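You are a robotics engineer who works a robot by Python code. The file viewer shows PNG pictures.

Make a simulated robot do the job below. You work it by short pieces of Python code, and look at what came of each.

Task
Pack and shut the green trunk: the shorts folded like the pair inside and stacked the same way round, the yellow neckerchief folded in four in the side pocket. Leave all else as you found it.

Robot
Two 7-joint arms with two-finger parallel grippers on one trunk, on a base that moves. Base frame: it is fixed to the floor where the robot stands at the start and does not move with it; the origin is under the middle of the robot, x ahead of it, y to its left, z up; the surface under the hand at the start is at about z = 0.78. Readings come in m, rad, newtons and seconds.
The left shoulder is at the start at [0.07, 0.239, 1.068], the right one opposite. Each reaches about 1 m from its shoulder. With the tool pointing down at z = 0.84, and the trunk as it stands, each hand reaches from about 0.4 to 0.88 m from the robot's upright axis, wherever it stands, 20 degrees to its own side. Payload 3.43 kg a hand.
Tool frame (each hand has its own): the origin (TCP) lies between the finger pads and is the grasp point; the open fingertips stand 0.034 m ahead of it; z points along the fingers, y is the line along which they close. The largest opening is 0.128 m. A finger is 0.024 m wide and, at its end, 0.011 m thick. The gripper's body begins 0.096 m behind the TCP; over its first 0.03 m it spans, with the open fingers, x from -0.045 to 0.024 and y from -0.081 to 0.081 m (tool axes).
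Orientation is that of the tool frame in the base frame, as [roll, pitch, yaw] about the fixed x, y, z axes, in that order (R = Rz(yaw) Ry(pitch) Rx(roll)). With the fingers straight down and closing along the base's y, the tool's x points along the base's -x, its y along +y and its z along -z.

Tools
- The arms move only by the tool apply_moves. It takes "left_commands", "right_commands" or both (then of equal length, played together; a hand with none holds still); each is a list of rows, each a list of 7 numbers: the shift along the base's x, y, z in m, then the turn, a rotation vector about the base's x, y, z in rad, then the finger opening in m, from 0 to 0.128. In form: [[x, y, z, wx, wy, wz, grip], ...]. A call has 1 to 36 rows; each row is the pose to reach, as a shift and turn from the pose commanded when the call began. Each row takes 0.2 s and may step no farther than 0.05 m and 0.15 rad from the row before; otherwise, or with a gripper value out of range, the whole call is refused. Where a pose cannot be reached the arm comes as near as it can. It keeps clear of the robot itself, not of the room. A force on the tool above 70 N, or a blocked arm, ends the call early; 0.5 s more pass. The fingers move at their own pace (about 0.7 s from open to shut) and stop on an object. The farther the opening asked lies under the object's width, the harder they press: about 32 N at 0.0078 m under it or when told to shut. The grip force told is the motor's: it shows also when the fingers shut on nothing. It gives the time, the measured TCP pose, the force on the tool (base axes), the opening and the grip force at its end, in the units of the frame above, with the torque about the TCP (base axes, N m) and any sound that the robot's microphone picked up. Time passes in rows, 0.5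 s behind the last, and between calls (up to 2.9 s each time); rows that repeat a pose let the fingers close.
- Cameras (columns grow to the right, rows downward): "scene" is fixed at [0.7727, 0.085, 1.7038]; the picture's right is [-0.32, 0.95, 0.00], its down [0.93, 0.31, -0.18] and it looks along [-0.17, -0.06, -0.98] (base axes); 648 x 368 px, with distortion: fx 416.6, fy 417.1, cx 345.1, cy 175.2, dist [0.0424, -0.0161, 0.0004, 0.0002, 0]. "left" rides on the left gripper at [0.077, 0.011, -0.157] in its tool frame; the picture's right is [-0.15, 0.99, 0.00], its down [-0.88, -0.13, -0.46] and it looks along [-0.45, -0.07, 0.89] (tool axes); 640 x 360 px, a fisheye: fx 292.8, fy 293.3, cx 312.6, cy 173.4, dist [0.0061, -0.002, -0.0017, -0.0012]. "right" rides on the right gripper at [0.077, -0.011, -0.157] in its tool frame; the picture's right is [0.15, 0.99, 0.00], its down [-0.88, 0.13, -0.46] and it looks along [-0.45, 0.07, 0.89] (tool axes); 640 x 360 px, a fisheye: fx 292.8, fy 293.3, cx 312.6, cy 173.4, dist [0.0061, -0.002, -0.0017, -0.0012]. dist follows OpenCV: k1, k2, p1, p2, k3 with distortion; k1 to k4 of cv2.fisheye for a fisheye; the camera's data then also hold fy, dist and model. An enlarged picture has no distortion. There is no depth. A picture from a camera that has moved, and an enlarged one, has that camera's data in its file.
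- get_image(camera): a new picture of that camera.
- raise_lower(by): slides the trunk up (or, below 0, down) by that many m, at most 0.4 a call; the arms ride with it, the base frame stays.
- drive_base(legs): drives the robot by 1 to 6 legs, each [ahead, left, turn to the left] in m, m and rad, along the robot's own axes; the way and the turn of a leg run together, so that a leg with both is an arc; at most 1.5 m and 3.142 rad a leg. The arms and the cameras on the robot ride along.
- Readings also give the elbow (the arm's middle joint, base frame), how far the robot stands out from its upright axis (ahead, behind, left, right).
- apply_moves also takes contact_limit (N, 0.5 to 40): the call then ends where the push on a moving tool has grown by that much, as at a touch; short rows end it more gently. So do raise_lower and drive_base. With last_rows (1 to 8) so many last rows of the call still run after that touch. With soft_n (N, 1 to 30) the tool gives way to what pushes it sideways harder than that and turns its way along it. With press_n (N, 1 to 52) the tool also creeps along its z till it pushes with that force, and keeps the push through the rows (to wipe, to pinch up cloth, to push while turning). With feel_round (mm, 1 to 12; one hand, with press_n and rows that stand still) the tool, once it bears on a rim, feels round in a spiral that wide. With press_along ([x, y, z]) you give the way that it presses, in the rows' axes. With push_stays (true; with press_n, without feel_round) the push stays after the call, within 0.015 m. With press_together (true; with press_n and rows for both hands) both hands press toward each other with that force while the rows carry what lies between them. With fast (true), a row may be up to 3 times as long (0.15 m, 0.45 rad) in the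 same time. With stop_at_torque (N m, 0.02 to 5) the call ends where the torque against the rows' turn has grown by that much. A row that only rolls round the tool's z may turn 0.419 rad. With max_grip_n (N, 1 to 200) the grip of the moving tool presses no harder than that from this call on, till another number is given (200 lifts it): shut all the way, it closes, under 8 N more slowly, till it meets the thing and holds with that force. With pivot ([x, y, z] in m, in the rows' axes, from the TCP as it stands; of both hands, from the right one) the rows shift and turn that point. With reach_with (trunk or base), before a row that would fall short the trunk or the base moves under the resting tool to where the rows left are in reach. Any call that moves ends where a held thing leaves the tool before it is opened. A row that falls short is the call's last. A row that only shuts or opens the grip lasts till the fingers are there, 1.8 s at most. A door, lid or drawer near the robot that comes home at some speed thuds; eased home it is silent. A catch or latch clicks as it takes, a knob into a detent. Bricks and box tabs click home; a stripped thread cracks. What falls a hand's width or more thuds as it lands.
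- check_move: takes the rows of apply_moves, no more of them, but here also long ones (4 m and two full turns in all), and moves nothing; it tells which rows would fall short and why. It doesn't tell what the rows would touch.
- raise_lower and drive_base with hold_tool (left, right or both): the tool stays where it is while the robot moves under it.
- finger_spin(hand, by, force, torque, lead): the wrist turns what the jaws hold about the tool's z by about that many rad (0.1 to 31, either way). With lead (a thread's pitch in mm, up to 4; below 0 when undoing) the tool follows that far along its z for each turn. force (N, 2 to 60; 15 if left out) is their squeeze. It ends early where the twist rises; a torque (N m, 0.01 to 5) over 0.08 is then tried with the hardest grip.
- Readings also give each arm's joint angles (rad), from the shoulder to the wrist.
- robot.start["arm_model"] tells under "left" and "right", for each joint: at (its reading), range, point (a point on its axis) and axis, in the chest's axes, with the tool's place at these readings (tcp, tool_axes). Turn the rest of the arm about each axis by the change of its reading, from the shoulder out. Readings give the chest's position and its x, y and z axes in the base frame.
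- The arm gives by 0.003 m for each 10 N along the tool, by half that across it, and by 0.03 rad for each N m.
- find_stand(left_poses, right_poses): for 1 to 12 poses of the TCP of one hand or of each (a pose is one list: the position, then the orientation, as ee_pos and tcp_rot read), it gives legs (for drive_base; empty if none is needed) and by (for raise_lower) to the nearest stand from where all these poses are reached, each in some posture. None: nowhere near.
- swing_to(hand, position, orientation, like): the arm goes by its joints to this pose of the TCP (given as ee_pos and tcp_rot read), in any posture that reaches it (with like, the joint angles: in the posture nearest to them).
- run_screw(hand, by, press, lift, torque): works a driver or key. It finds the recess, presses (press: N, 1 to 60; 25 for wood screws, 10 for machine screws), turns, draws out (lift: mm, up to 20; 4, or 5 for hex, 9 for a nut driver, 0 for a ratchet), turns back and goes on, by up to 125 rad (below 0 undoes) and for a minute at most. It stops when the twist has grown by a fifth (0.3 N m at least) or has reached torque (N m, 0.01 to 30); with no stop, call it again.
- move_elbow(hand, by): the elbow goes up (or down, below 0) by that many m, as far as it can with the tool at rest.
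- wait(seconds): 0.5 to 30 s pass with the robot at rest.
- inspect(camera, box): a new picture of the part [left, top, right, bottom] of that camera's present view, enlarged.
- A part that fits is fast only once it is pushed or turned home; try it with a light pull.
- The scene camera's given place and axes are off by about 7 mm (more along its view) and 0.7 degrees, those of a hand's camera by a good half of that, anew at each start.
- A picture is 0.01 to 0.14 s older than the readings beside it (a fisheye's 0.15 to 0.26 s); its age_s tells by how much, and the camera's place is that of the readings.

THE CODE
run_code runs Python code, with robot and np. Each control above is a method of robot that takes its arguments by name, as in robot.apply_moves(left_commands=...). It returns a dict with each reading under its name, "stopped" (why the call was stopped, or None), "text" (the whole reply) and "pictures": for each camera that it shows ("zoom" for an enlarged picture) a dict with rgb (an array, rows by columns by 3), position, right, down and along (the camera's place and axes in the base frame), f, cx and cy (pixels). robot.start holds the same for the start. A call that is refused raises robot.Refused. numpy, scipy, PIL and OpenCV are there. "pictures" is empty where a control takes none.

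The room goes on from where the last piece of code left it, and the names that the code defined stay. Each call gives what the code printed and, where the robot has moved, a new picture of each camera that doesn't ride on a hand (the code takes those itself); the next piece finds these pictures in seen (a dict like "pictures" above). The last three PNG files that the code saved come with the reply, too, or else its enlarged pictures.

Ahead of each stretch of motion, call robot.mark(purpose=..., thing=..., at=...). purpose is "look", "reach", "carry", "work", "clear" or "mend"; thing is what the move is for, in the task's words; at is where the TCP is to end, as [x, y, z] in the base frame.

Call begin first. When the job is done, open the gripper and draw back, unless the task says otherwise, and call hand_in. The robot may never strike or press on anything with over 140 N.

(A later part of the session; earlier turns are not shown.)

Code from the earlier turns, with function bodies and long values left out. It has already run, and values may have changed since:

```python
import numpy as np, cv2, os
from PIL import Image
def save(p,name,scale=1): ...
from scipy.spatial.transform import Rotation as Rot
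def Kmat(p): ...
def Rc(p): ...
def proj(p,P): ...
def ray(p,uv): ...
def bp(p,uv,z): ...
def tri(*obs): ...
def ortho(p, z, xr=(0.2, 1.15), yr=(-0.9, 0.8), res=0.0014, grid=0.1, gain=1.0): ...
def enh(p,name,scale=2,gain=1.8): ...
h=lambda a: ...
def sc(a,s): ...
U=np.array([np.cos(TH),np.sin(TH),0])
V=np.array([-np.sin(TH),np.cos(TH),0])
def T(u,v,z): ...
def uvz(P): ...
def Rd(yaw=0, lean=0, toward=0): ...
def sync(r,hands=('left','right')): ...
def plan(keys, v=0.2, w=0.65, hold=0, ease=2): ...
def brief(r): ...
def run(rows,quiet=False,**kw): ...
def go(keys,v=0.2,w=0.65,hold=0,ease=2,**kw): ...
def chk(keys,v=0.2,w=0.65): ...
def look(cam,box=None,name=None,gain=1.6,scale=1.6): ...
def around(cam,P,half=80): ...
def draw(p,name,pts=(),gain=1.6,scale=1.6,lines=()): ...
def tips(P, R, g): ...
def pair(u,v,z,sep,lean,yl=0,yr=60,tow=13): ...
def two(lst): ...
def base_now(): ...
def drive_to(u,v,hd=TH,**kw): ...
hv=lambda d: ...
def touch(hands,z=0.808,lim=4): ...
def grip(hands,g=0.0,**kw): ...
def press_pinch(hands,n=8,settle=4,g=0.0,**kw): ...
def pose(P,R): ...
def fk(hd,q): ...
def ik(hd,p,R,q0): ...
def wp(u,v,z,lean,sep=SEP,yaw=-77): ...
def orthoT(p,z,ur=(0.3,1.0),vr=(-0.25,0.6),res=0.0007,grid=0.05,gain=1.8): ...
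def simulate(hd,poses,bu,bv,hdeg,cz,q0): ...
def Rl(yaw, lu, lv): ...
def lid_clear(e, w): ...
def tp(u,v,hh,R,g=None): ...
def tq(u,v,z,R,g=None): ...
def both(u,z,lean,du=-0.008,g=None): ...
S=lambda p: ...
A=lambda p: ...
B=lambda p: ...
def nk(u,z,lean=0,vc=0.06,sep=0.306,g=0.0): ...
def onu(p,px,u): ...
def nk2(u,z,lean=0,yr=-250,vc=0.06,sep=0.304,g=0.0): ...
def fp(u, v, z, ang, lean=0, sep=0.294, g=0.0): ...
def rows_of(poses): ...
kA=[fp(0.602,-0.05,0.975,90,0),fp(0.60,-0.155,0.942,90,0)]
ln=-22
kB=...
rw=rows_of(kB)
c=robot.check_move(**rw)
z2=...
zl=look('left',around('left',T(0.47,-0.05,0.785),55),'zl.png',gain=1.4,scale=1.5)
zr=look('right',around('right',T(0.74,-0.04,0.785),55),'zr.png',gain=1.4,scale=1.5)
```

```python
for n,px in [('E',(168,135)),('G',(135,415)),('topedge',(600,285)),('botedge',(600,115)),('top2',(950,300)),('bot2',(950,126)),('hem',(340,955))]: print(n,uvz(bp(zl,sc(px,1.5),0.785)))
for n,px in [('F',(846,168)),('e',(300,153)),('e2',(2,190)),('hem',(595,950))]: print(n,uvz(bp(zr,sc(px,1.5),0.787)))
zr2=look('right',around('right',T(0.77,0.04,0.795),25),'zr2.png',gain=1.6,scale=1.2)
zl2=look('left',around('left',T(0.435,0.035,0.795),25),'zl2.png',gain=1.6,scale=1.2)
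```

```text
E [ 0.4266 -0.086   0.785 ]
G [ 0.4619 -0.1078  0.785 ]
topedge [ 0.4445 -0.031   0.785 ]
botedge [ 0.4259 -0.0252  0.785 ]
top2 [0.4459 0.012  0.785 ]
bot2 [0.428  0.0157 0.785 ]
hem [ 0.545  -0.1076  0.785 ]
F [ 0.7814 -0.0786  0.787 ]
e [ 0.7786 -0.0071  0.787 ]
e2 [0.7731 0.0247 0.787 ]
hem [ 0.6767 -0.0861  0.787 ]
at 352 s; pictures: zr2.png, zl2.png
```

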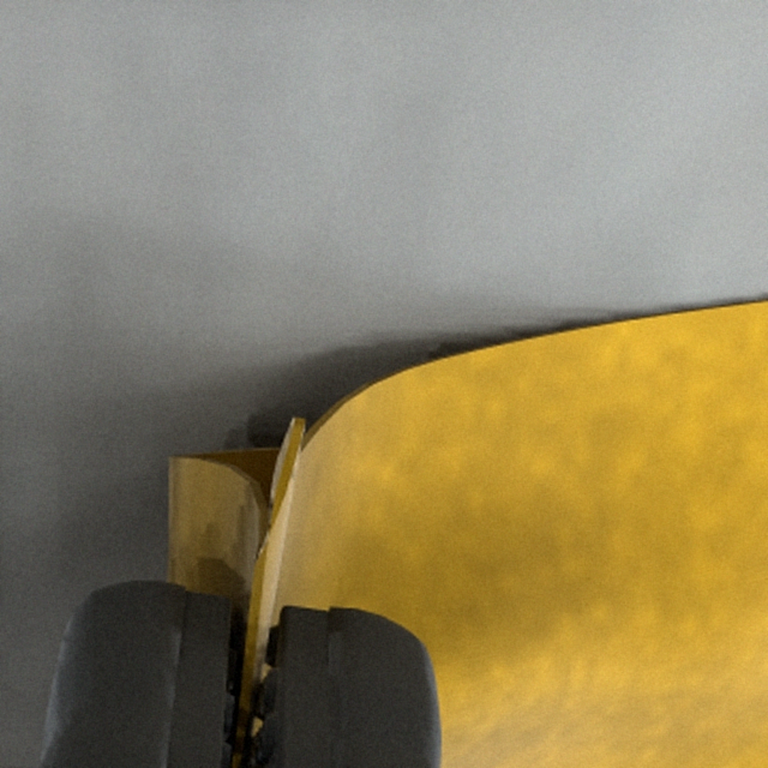

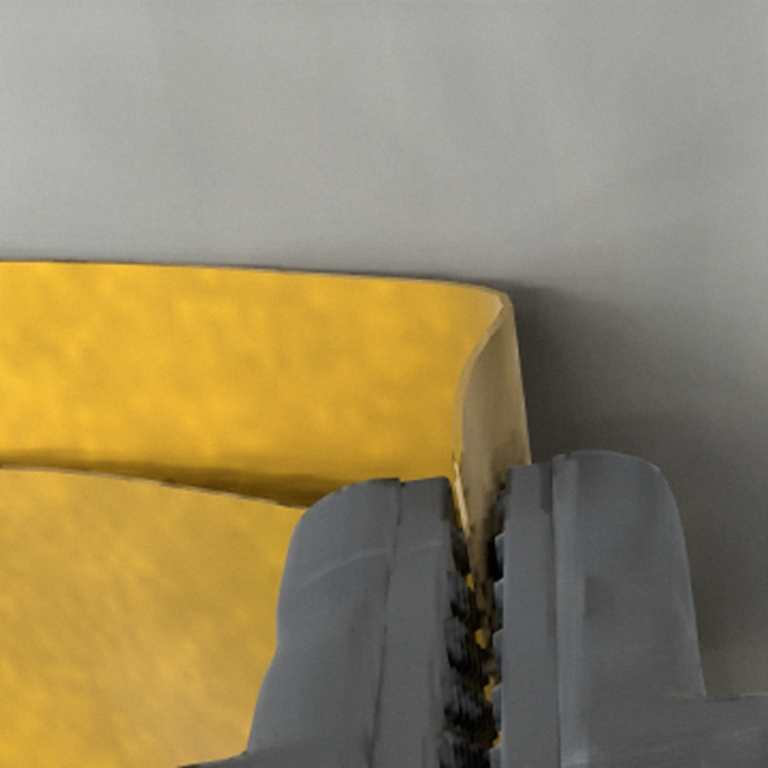

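```python
robot.mark(purpose='clear',thing='yellow neckerchief',at=list(T(0.60,0.10,0.87)))
k=two([fp(0.60,0.060,0.795,90,-10,g=0.022),fp(0.60,0.085,0.791,90,-5,g=0.022),fp(0.60,0.105,0.80,90,-3,g=0.022),fp(0.60,0.11,0.85,90,0,g=0.03)])
c=robot.check_move(**plan(k,0.08,0.65,0,1)) if isinstance(plan(k,0.08,0.65,0,1),dict) else None
print(c['text'][:300])
if 'every row is in reach' in c['text']:
    grip(['left','right'],0.022,quiet=True)
    r=go(k,v=0.08,ease=1)
    zl=look('left',[0,0,640,360],'zl.png',gain=1.4,scale=1.4)
    zr=look('right',[0,0,640,360],'zr.png',gain=1.4,scale=1.4)
```

```text
every row is in reach
t=354.8 stopped=None
 left pos [0.416  0.209  0.8835] uvz [0.4524 0.1101 0.8835] F [0.5 0.2 0. ] w 0.0284 ff 0.0
 right pos [0.7032 0.2743 0.8837] uvz [0.7469 0.1091 0.8837] F [ 0.   0.2 -0.4] w 0.0284 ff 0.1
 left joints allow a turn about the tool's z of: [4.712, -1.571] | right joints allow a turn about the tool's z of: [2.094, -4.014]
at 355 s; pictures: scene, zl.png, zr.png
```

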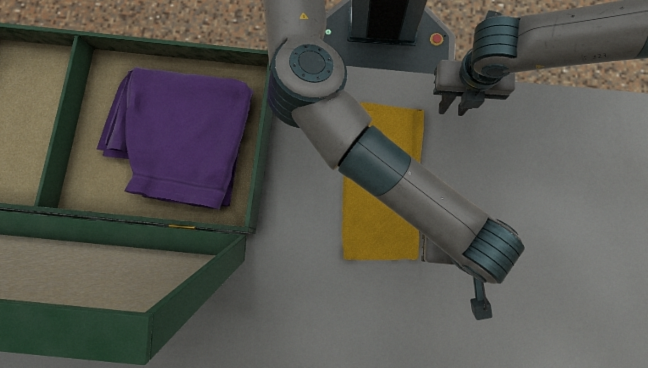

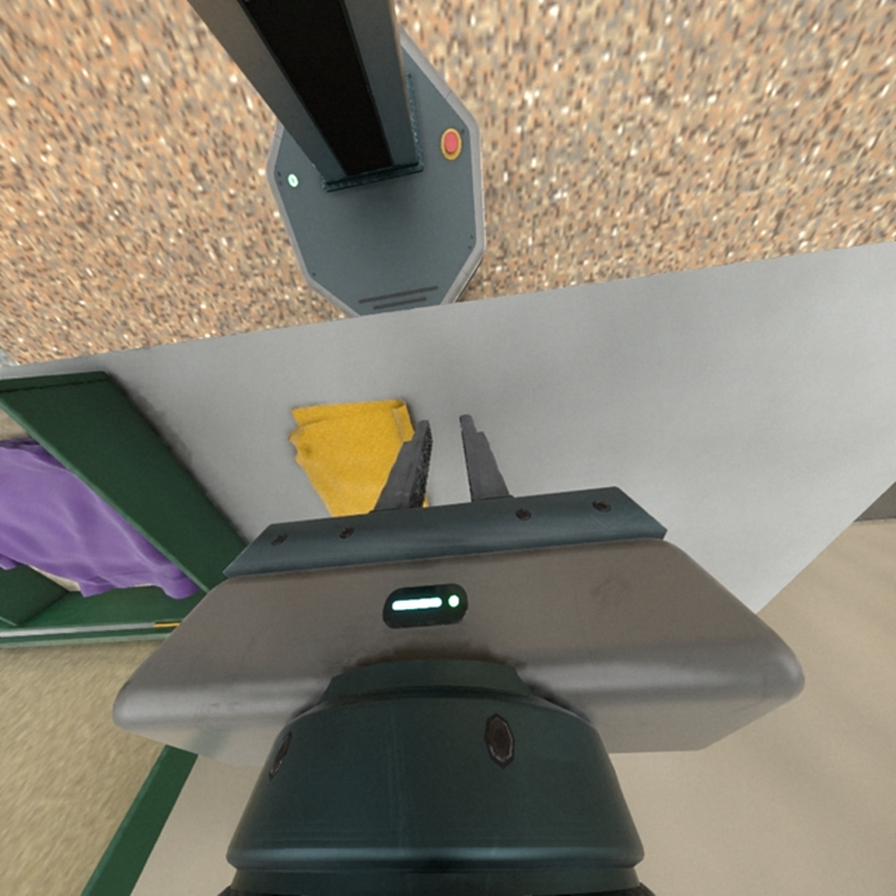

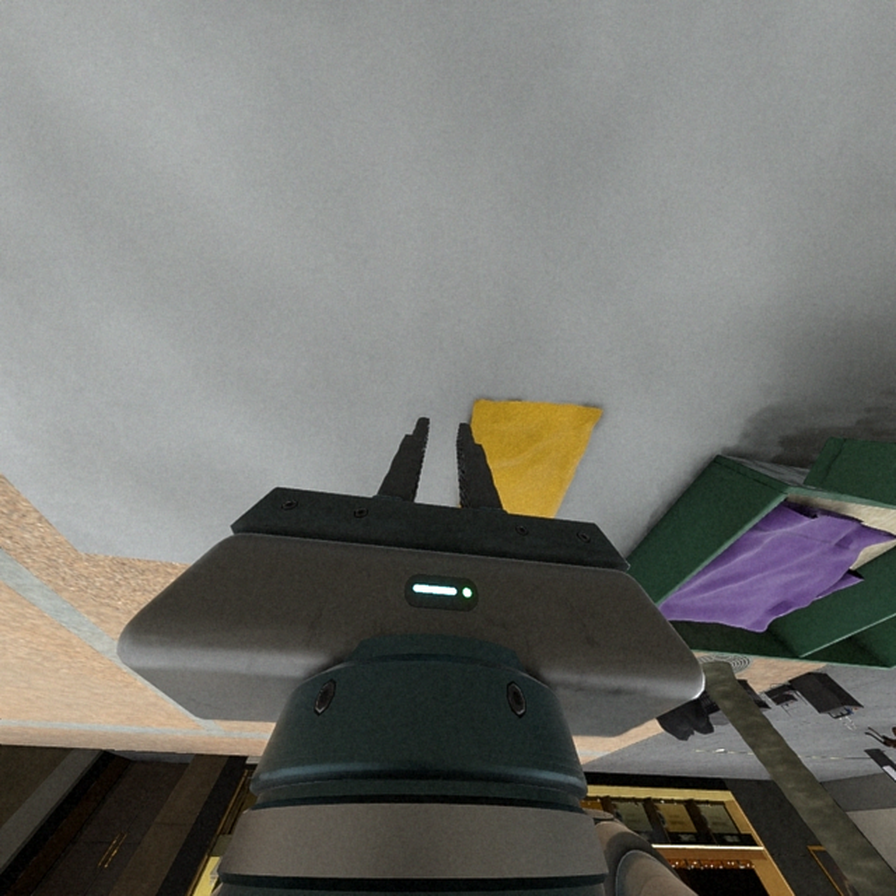

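```python
robot.mark(purpose='reach',thing='yellow neckerchief, ends of the second fold line',at=list(T(0.60,-0.02,0.816)))
k={'left':[(T(0.50,0.15,0.91),Rd(-15),0.05),(T(0.56,0.16,0.91),Rd(-48),0.07),(T(0.60,0.13,0.90),Rd(-77),0.08)],
   'right':[(T(0.73,0.0,0.91),Rd(-196),0.05),(T(0.67,-0.11,0.91),Rd(-228),0.07),(T(0.60,-0.17,0.90),Rd(-255),0.08)]}
def ok(keys,v=0.15,w=0.65):
    c=robot.check_move(**plan(keys,v,w,0,2)); print(c['text'][:420]); return 'every row is in reach' in c['text']
if ok(k):
    r=go(k,v=0.17,w=0.7)
    z1=look('scene',[290,80,480,280],'z1.png',gain=1.6,scale=2)
    im=orthoT(z1,0.785,ur=(0.40,0.82),vr=(-0.16,0.12),res=0.0004,gain=1.5,grid=0.02); Image.fromarray(im).save('o.png')
```

```text
every row is in reach
t=358.8 stopped=None
 left pos [0.5545 0.2605 0.9001] uvz [0.5989 0.1291 0.9001] F [0.1 0.1 0.3] w 0.0796 ff 0.0
 right pos [ 0.6223 -0.0311  0.9   ] uvz [ 0.5994 -0.1703  0.9   ] F [0.7 0.9 0.3] w 0.0782 ff 0.0
 left joints allow a turn about the tool's z of: [2.618, -3.665] | right joints allow a turn about the tool's z of: [0.175, -5.76]
at 359 s; pictures: scene, z1.png, o.png
```

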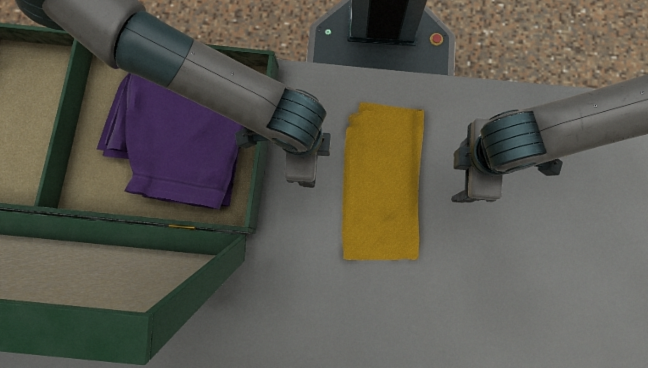

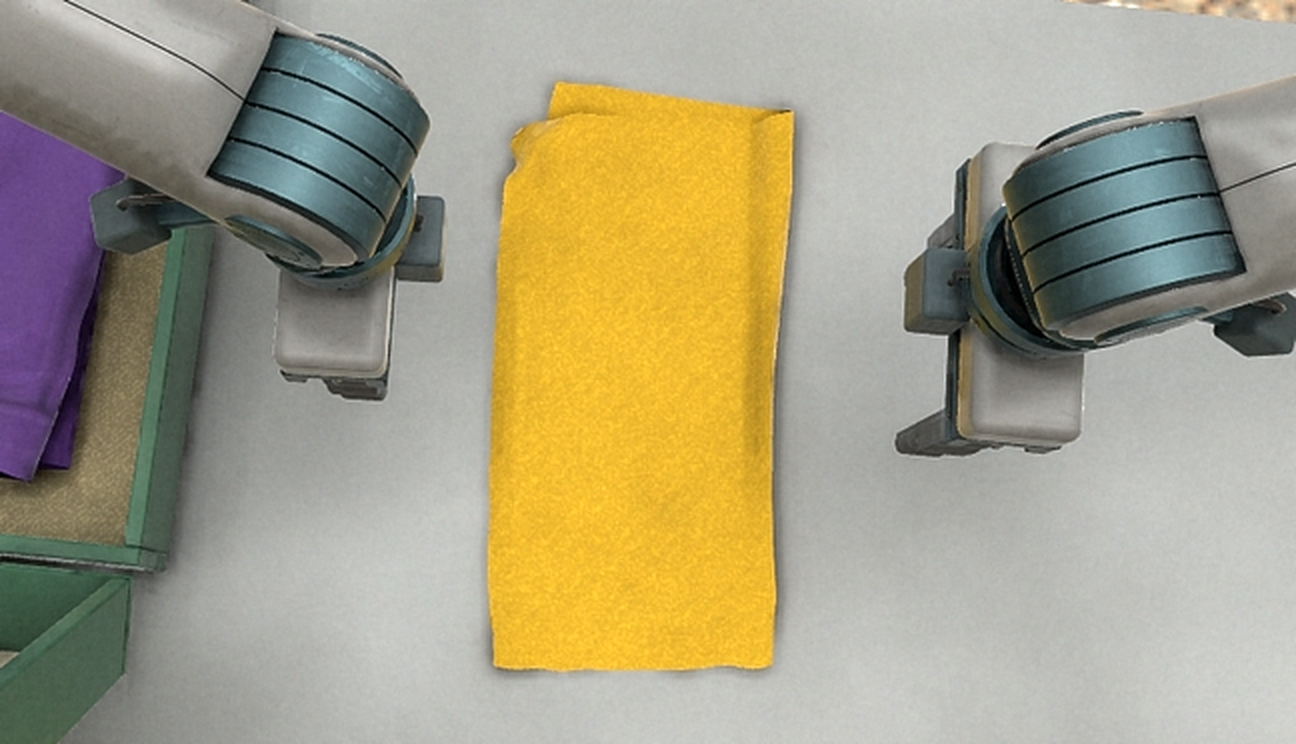

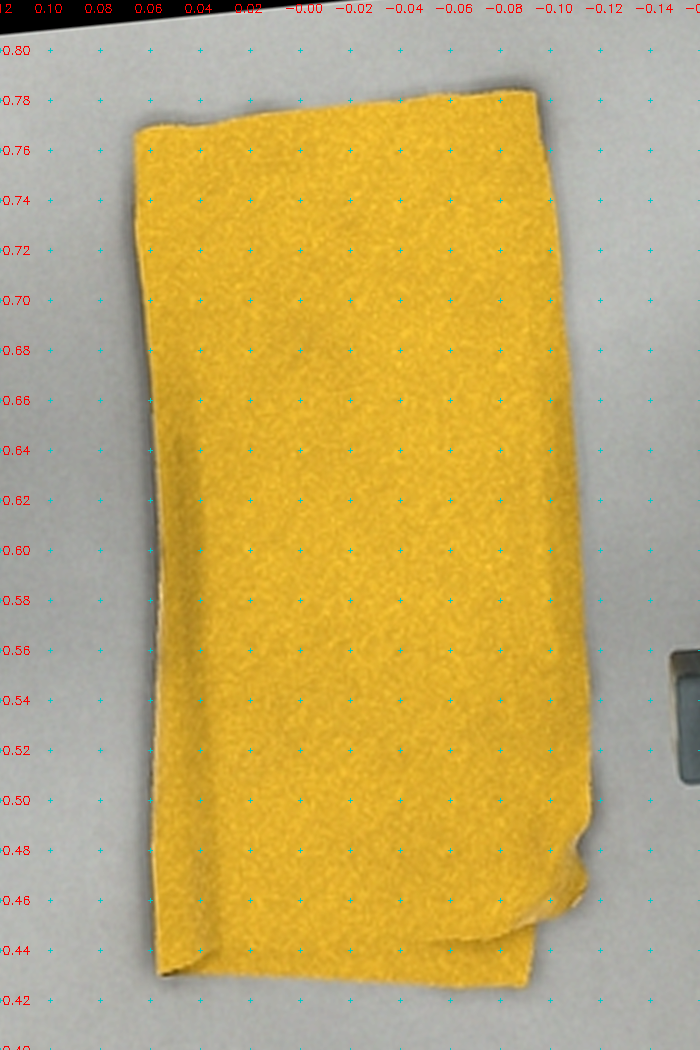

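```python
def vp(u,v,z,sep,vl,lean=0,ang=0,g=0.0,du=0.0):
    # pair with V-lean vl (tops apart); lean: fingers toward +u
    a=np.radians(ang); d=np.array([-np.sin(a),np.cos(a)])
    out=[]
    for s,yaw in ((1,-77),(-1,-257)):
        R=Rot.from_euler('z',ang,degrees=True)*Rot.from_rotvec(-V*np.radians(lean))*Rot.from_rotvec(-U*np.radians(vl*s))*Rd(yaw)
        out.append(tq(u+s*d[0]*sep/2,v+s*d[1]*sep/2,z,R,g))
    return tuple(out)
a_,b_=vp(0.6,0,0.8,0.1,10,10); print(uvz(a_[1].apply([0,0,1])),uvz(b_[1].apply([0,0,1])))
for vl in (5,7,9,12):
    print(vl); ok(two([vp(0.603,-0.013,0.84,0.12,vl,g=0.08,ang=2),vp(0.603,-0.013,0.785,0.106,vl,g=0.08,ang=2)]))
zl=look('left',None,None); zr=look('right',None,None)
a=orthoT(zl,0.785,ur=(0.40,0.82),vr=(-0.02,0.12),res=0.0004,gain=1.5,grid=0.02); b=orthoT(zr,0.785,ur=(0.40,0.82),vr=(-0.17,-0.03),res=0.0004,gain=1.5,grid=0.02)
Image.fromarray(np.hstack([a,b])).save('o.png')
```

```text
[ 0.171  -0.1736 -0.9698] [ 0.171   0.1736 -0.9698]
5
every row is in reach
7
every row is in reach
9
every row is in reach
12
every row is in reach
at 359 s; pictures: scene, o.png
```

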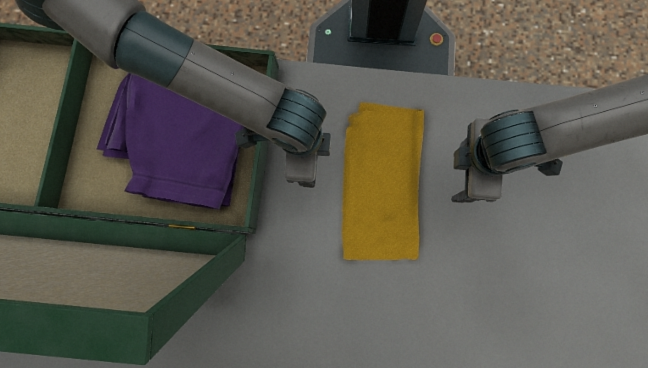

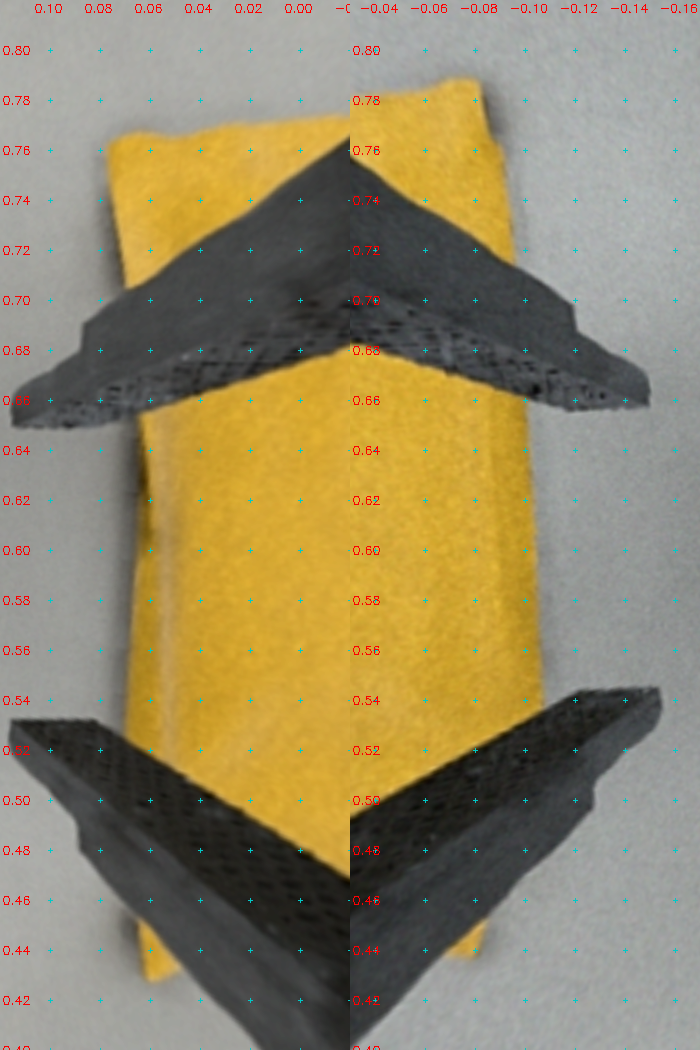

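```python
k=two([vp(0.6035,-0.009,0.83,0.15,4,g=0.07,ang=1.6),vp(0.6035,-0.009,0.80,0.11,6,g=0.07,ang=1.6),vp(0.6035,-0.009,0.790,0.107,6,g=0.07,ang=1.6)])
if ok(k):
    r=go(k,v=0.1,quiet=True)
    r=press_pinch(['left','right'],13,6)
    zl=look('left',None,'zl.png',gain=1.4,scale=1.6)
    zr=look('right',None,'zr.png',gain=1.4,scale=1.6)
```

```text
every row is in reach
 resync left off [-0.0001 -0.0029 -0.0074]
 resync right off [-0.0001  0.0017 -0.0064]
t=367.9 stopped=None
 left pos [0.5756 0.1793 0.8164] uvz [0.6012 0.0452 0.8164] F [ 0.7 -0.8 12.6] w 0.0056 ff 6.7
 right pos [0.6043 0.0735 0.8174] uvz [ 0.6053 -0.0643  0.8174] F [-2.2  0.9 14. ] w 0.0080 ff 12.6
 left joints allow a turn about the tool's z of: [2.793, -3.491] | right joints allow a turn about the tool's z of: [0.0, -5.934]
at 368 s; pictures: scene, zl.png, zr.png
```

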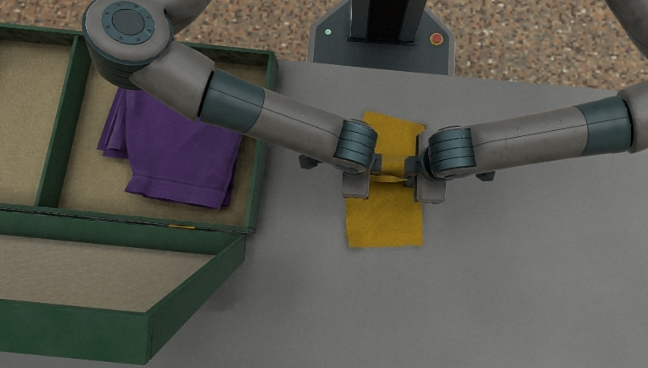

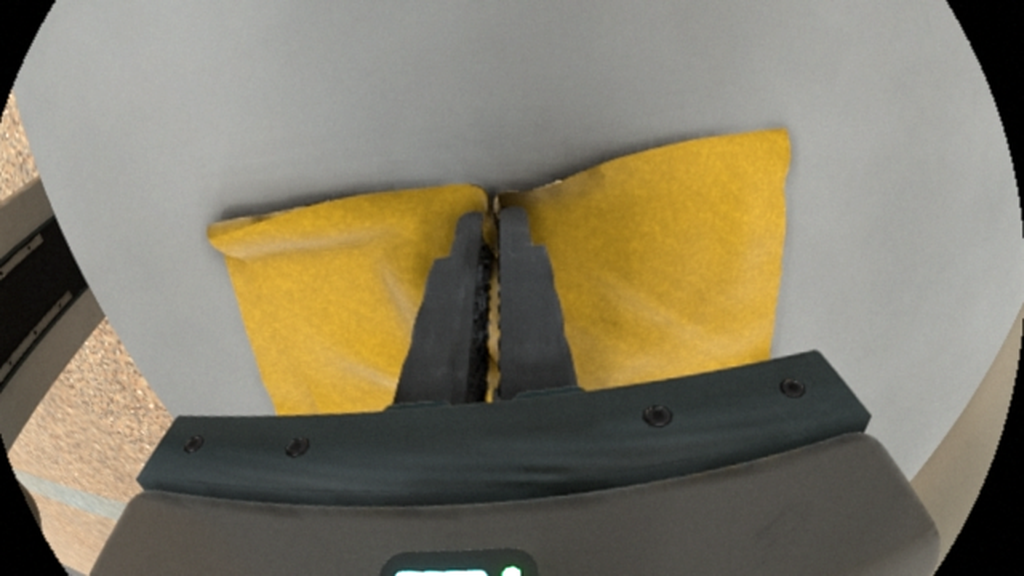

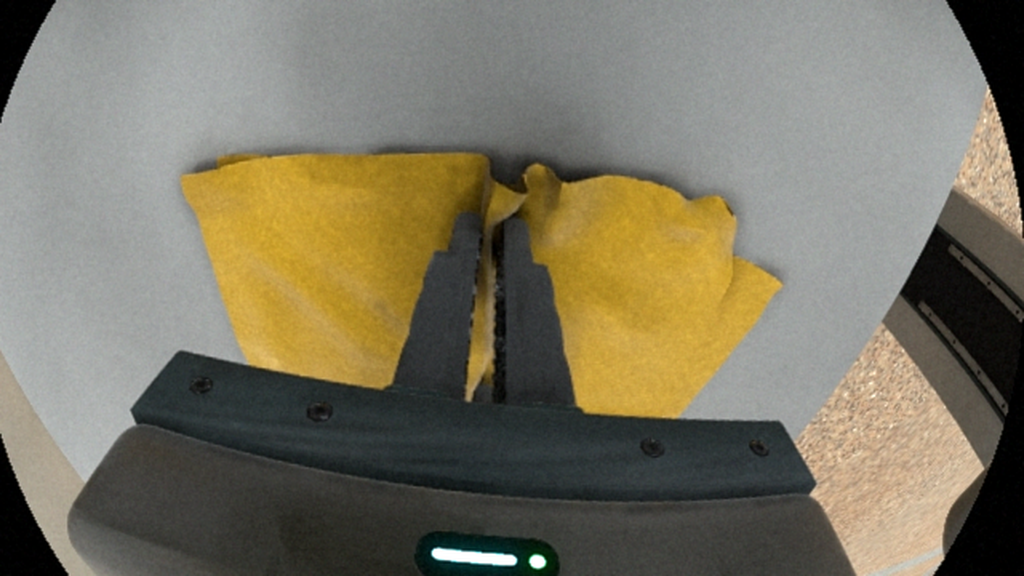

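```python
robot.mark(purpose='carry',thing='yellow neckerchief to the side pocket',at=list(T(0.62,-0.81,1.06)))
k=two([vp(0.6035,-0.009,0.85,0.107,6,ang=1.6),vp(0.61,-0.009,0.95,0.108,6,ang=1.6),vp(0.66,-0.009,1.03,0.108,6,ang=1.4)])
if ok(k):
    r=go(k,v=0.13,ease=3,hold=1)
    zl=look('left',[250,50,380,180],'zl.png',gain=1.6,scale=1.3)
    zr=look('right',[250,30,380,160],'zr.png',gain=1.6,scale=1.3)
    print(r['right_joint angles'],r['right_elbow'],r['left_joint angles'],r['left_elbow'])
```

```text
every row is in reach
 resync left off [-0.0001 -0.0004 -0.0059]
 resync right off [-0.0011  0.     -0.0058]
t=371.2 stopped=None
 left pos [0.6307 0.195  1.0579] uvz [0.6584 0.0481 1.0579] F [ 0.7 -3.2 -0.4] w 0.0026 ff 31.5
 right pos [0.6583 0.084  1.058 ] uvz [ 0.6603 -0.0662  1.058 ] F [-1.6  2.6  0.1] w 0.0026 ff 31.9
 left joints allow a turn about the tool's z of: [2.618, -3.84] | right joints allow a turn about the tool's z of: [0.698, -5.76]
[2.112, 0.386, -1.785, 1.531, -1.028, 1.501, 2.662] [0.557, -0.263, 1.272] [2.107, 0.374, -1.782, 1.517, 2.117, -1.499, -0.48] [0.374, 0.451, 1.271]
at 372 s; pictures: scene, zl.png, zr.png
```

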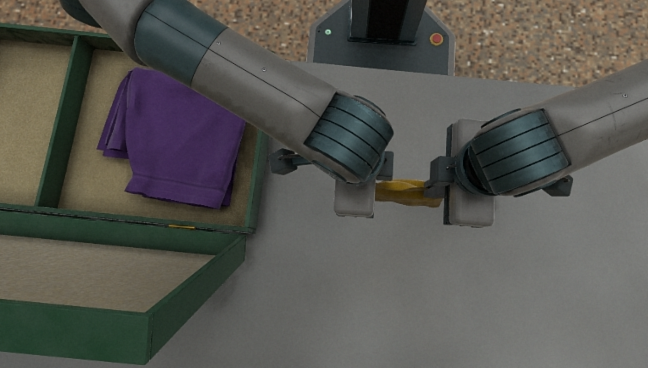

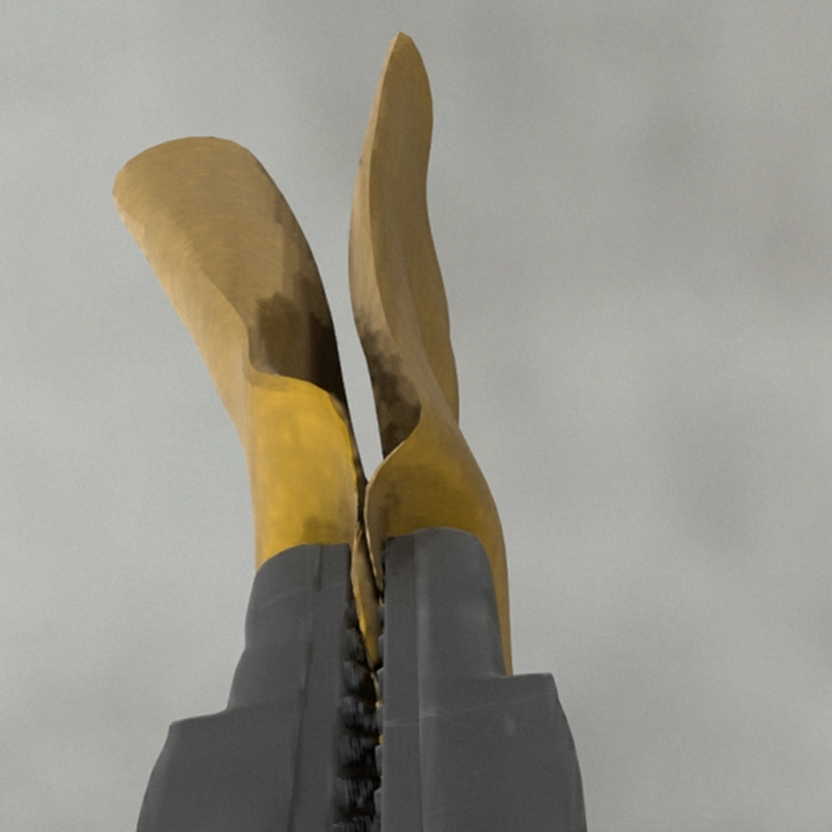

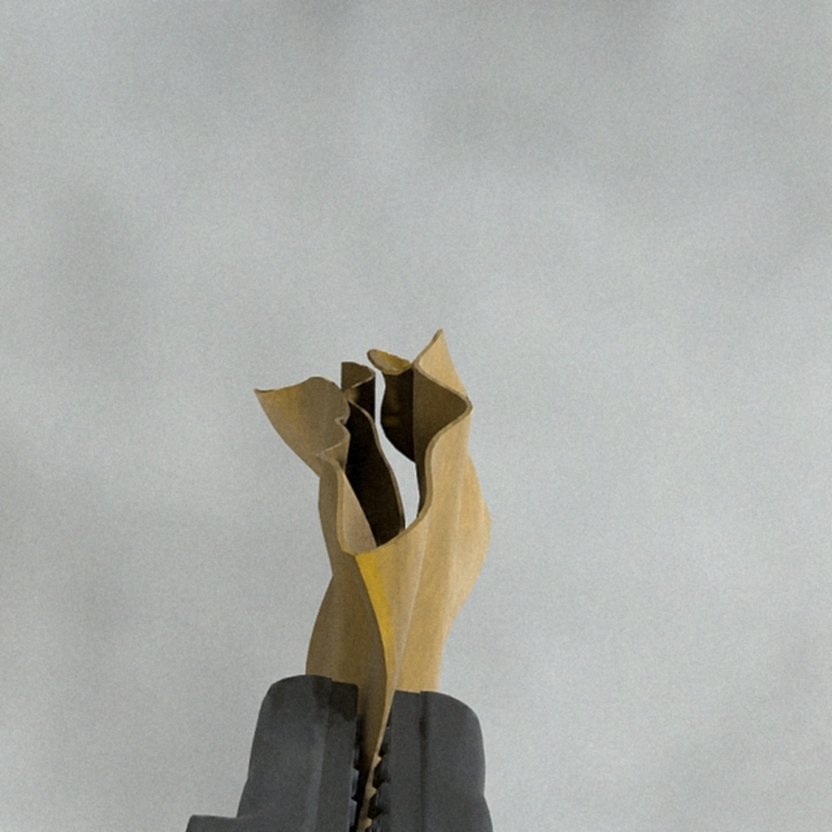

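```python
for du,dv in [(0.10,0.0),(0.10,-0.06),(0.07,0.0),(0.07,-0.06)]:
    print(du,dv)
    ok(two([vp(0.67+du,-0.009+dv,1.02,0.106,6,5,ang=1.4),vp(0.67+du,-0.009+dv,0.945,0.106,6,5,ang=1.4),vp(0.55+du,-0.009+dv,0.85,0.106,6,14,ang=1.4),vp(0.485+du,-0.009+dv,0.808,0.106,6,22,ang=1.4),vp(0.44+du,-0.009+dv,0.803,0.106,6,5,ang=1.4)]),v=0.2)
```

```text
0.1 0.0
right hand would fall short: row 13, 14, 15, 16 (row 13: joint 6, 7 at its end (1 is at the shoulder); short by 0.024 m and 0.017 rad; another posture of the arm reaches the last pose; with reach_with the robot looks for a place from which the rows are in reach)
0.1 -0.06
right hand would fall short: row 14, 15, 16 (row 14: joint 6, 7 at its end (1 is at the shoulder); short by 0.008 m and 0.07 rad; another posture of the arm reaches the last pose; with reach_with the robot looks for a place from which the rows are in reach)
0.07 0.0
right hand would fall short: row 11, 12, 13, 14, 15 (row 11: joint 6, 7 at its end (1 is at the shoulder); short by 0.035 m and 0.07 rad; another posture of the arm reaches the last pose; with reach_with the robot looks for a place from which the rows are in reach)
0.07 -0.06
right hand would fall short: row 12, 13, 14, 15 (row 12: joint 6, 7 at its end (1 is at the shoulder); short by 0.029 m and 0.0 rad; another posture of the arm reaches the last pose; with reach_with the robot looks for a place from which the rows are in reach)
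at 372 s; pictures: scene
```

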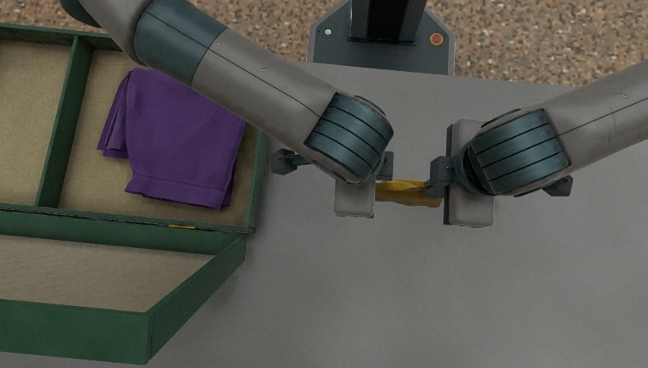

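```python
def as_if(keys,bu,bv,bh):
    x,y,h0=base_now(); B=T(bu,bv,0); Rz=Rot.from_euler('z',h0-np.radians(13+bh))
    return {hd:[(np.array([x,y,0])+Rz.apply(P-B),Rz*R,g) for P,R,g in keys[hd]] for hd in keys}
VP=-0.805
def lay(ln=22): return two([vp(0.67,VP,1.02,0.106,6,5),vp(0.67,VP,0.945,0.106,6,5),vp(0.55,VP,0.85,0.106,6,ln*0.6),vp(0.485,VP,0.808,0.106,6,ln),vp(0.44,VP,0.803,0.106,6,5)])
for st in [(-0.10,-0.80,0),(-0.06,-0.70,-10),(-0.06,-0.78,-10),(-0.05,-0.65,-15),(-0.05,-0.72,-15),(-0.08,-0.72,-8)]:
    print(st); ok(as_if(lay(),*st),v=0.2)
```

```text
(-0.1, -0.8, 0)
every row is in reach
(-0.06, -0.7, -10)
every row is in reach
(-0.06, -0.78, -10)
every row is in reach
(-0.05, -0.65, -15)
every row is in reach
(-0.05, -0.72, -15)
every row is in reach
(-0.08, -0.72, -8)
every row is in reach
at 372 s; pictures: scene
```

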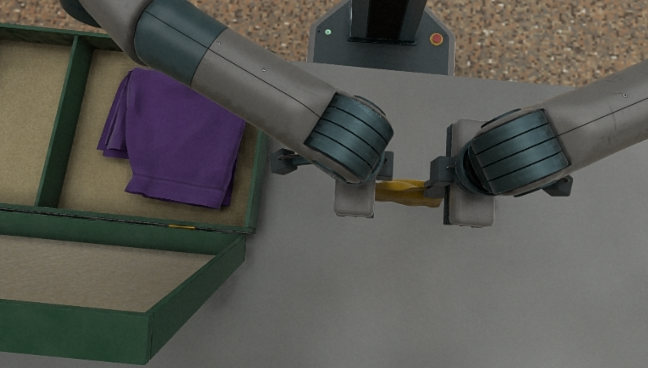

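```python
robot.mark(purpose='carry',thing='yellow neckerchief to the side pocket',at=list(T(0.53,-0.81,1.06)))
r=drive_to(-0.08,-0.72,np.radians(5))
zl=look('left',[0,0,640,360],'zl.png',gain=1.4,scale=1.6)
zr=look('right',[0,0,640,360],'zr.png',gain=1.4,scale=1.6)
```

```text
t=376.0 stopped=None
 left pos [ 0.6888 -0.6129  1.0583] uvz [ 0.5333 -0.7521  1.0583] F [ 0.5 -3.5 -0.2] w 0.0026 ff 32.5
 right pos [ 0.698  -0.727   1.0579] uvz [ 0.5166 -0.8654  1.0579] F [-0.4  3.4 -0.1] w 0.0026 ff 32.5
base uv [-0.081 -0.721] 5.213915935690491
at 377 s; pictures: scene, zl.png, zr.png
```

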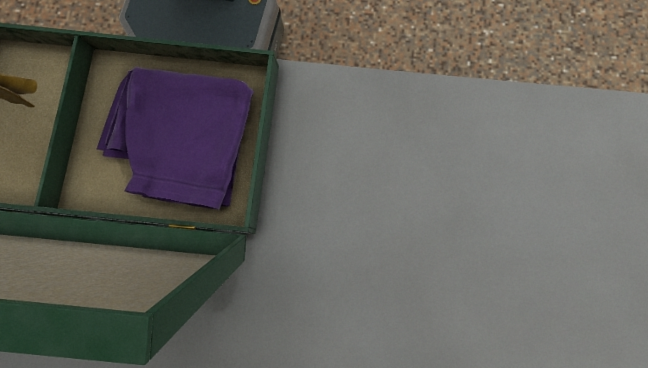

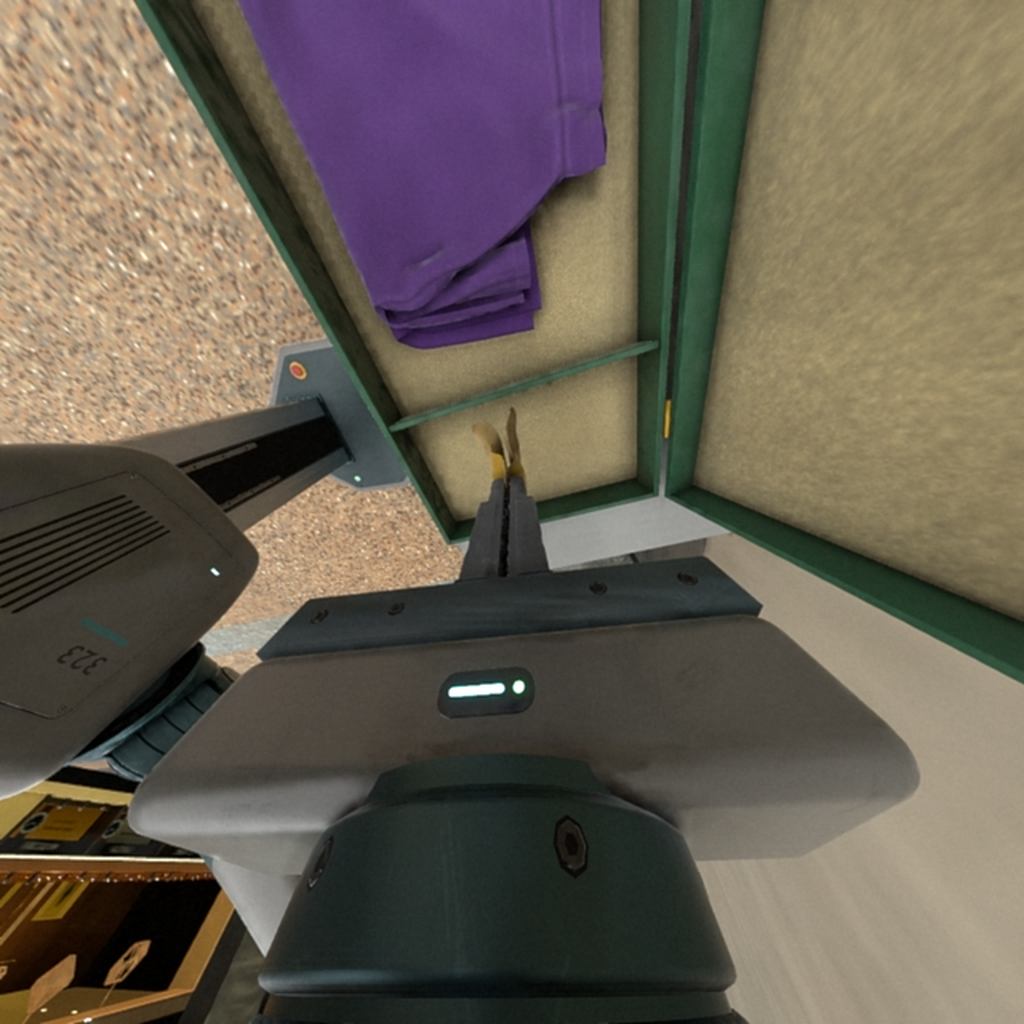

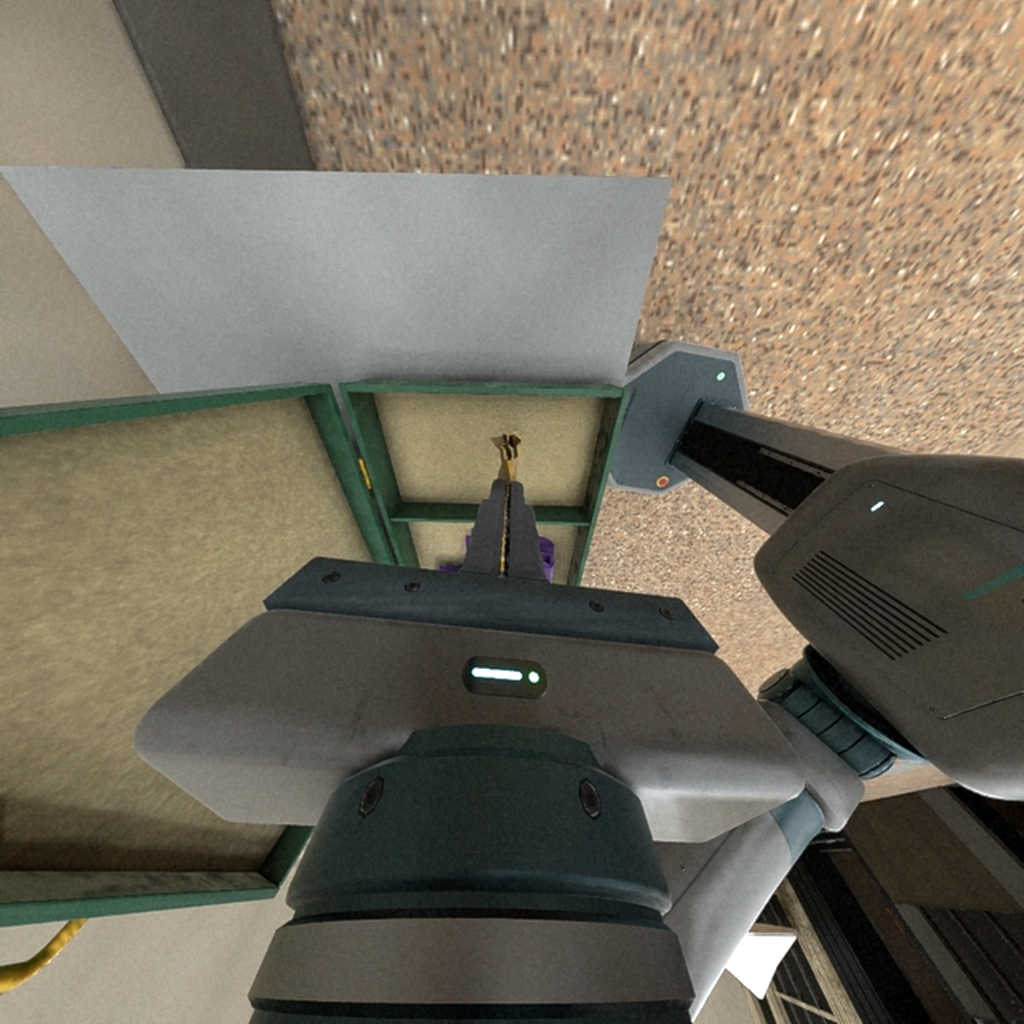

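```python
ZL=look('left',[160,10,480,260],'zl.png',gain=1.6,scale=1.8)
ZR=look('right',[160,10,480,260],'zr.png',gain=1.6,scale=1.8)
z1=look('scene',[0,30,120,220],'z1.png',gain=1.8,scale=2)
```

```text
at 377 s; pictures: zl.png, zr.png, z1.png
```

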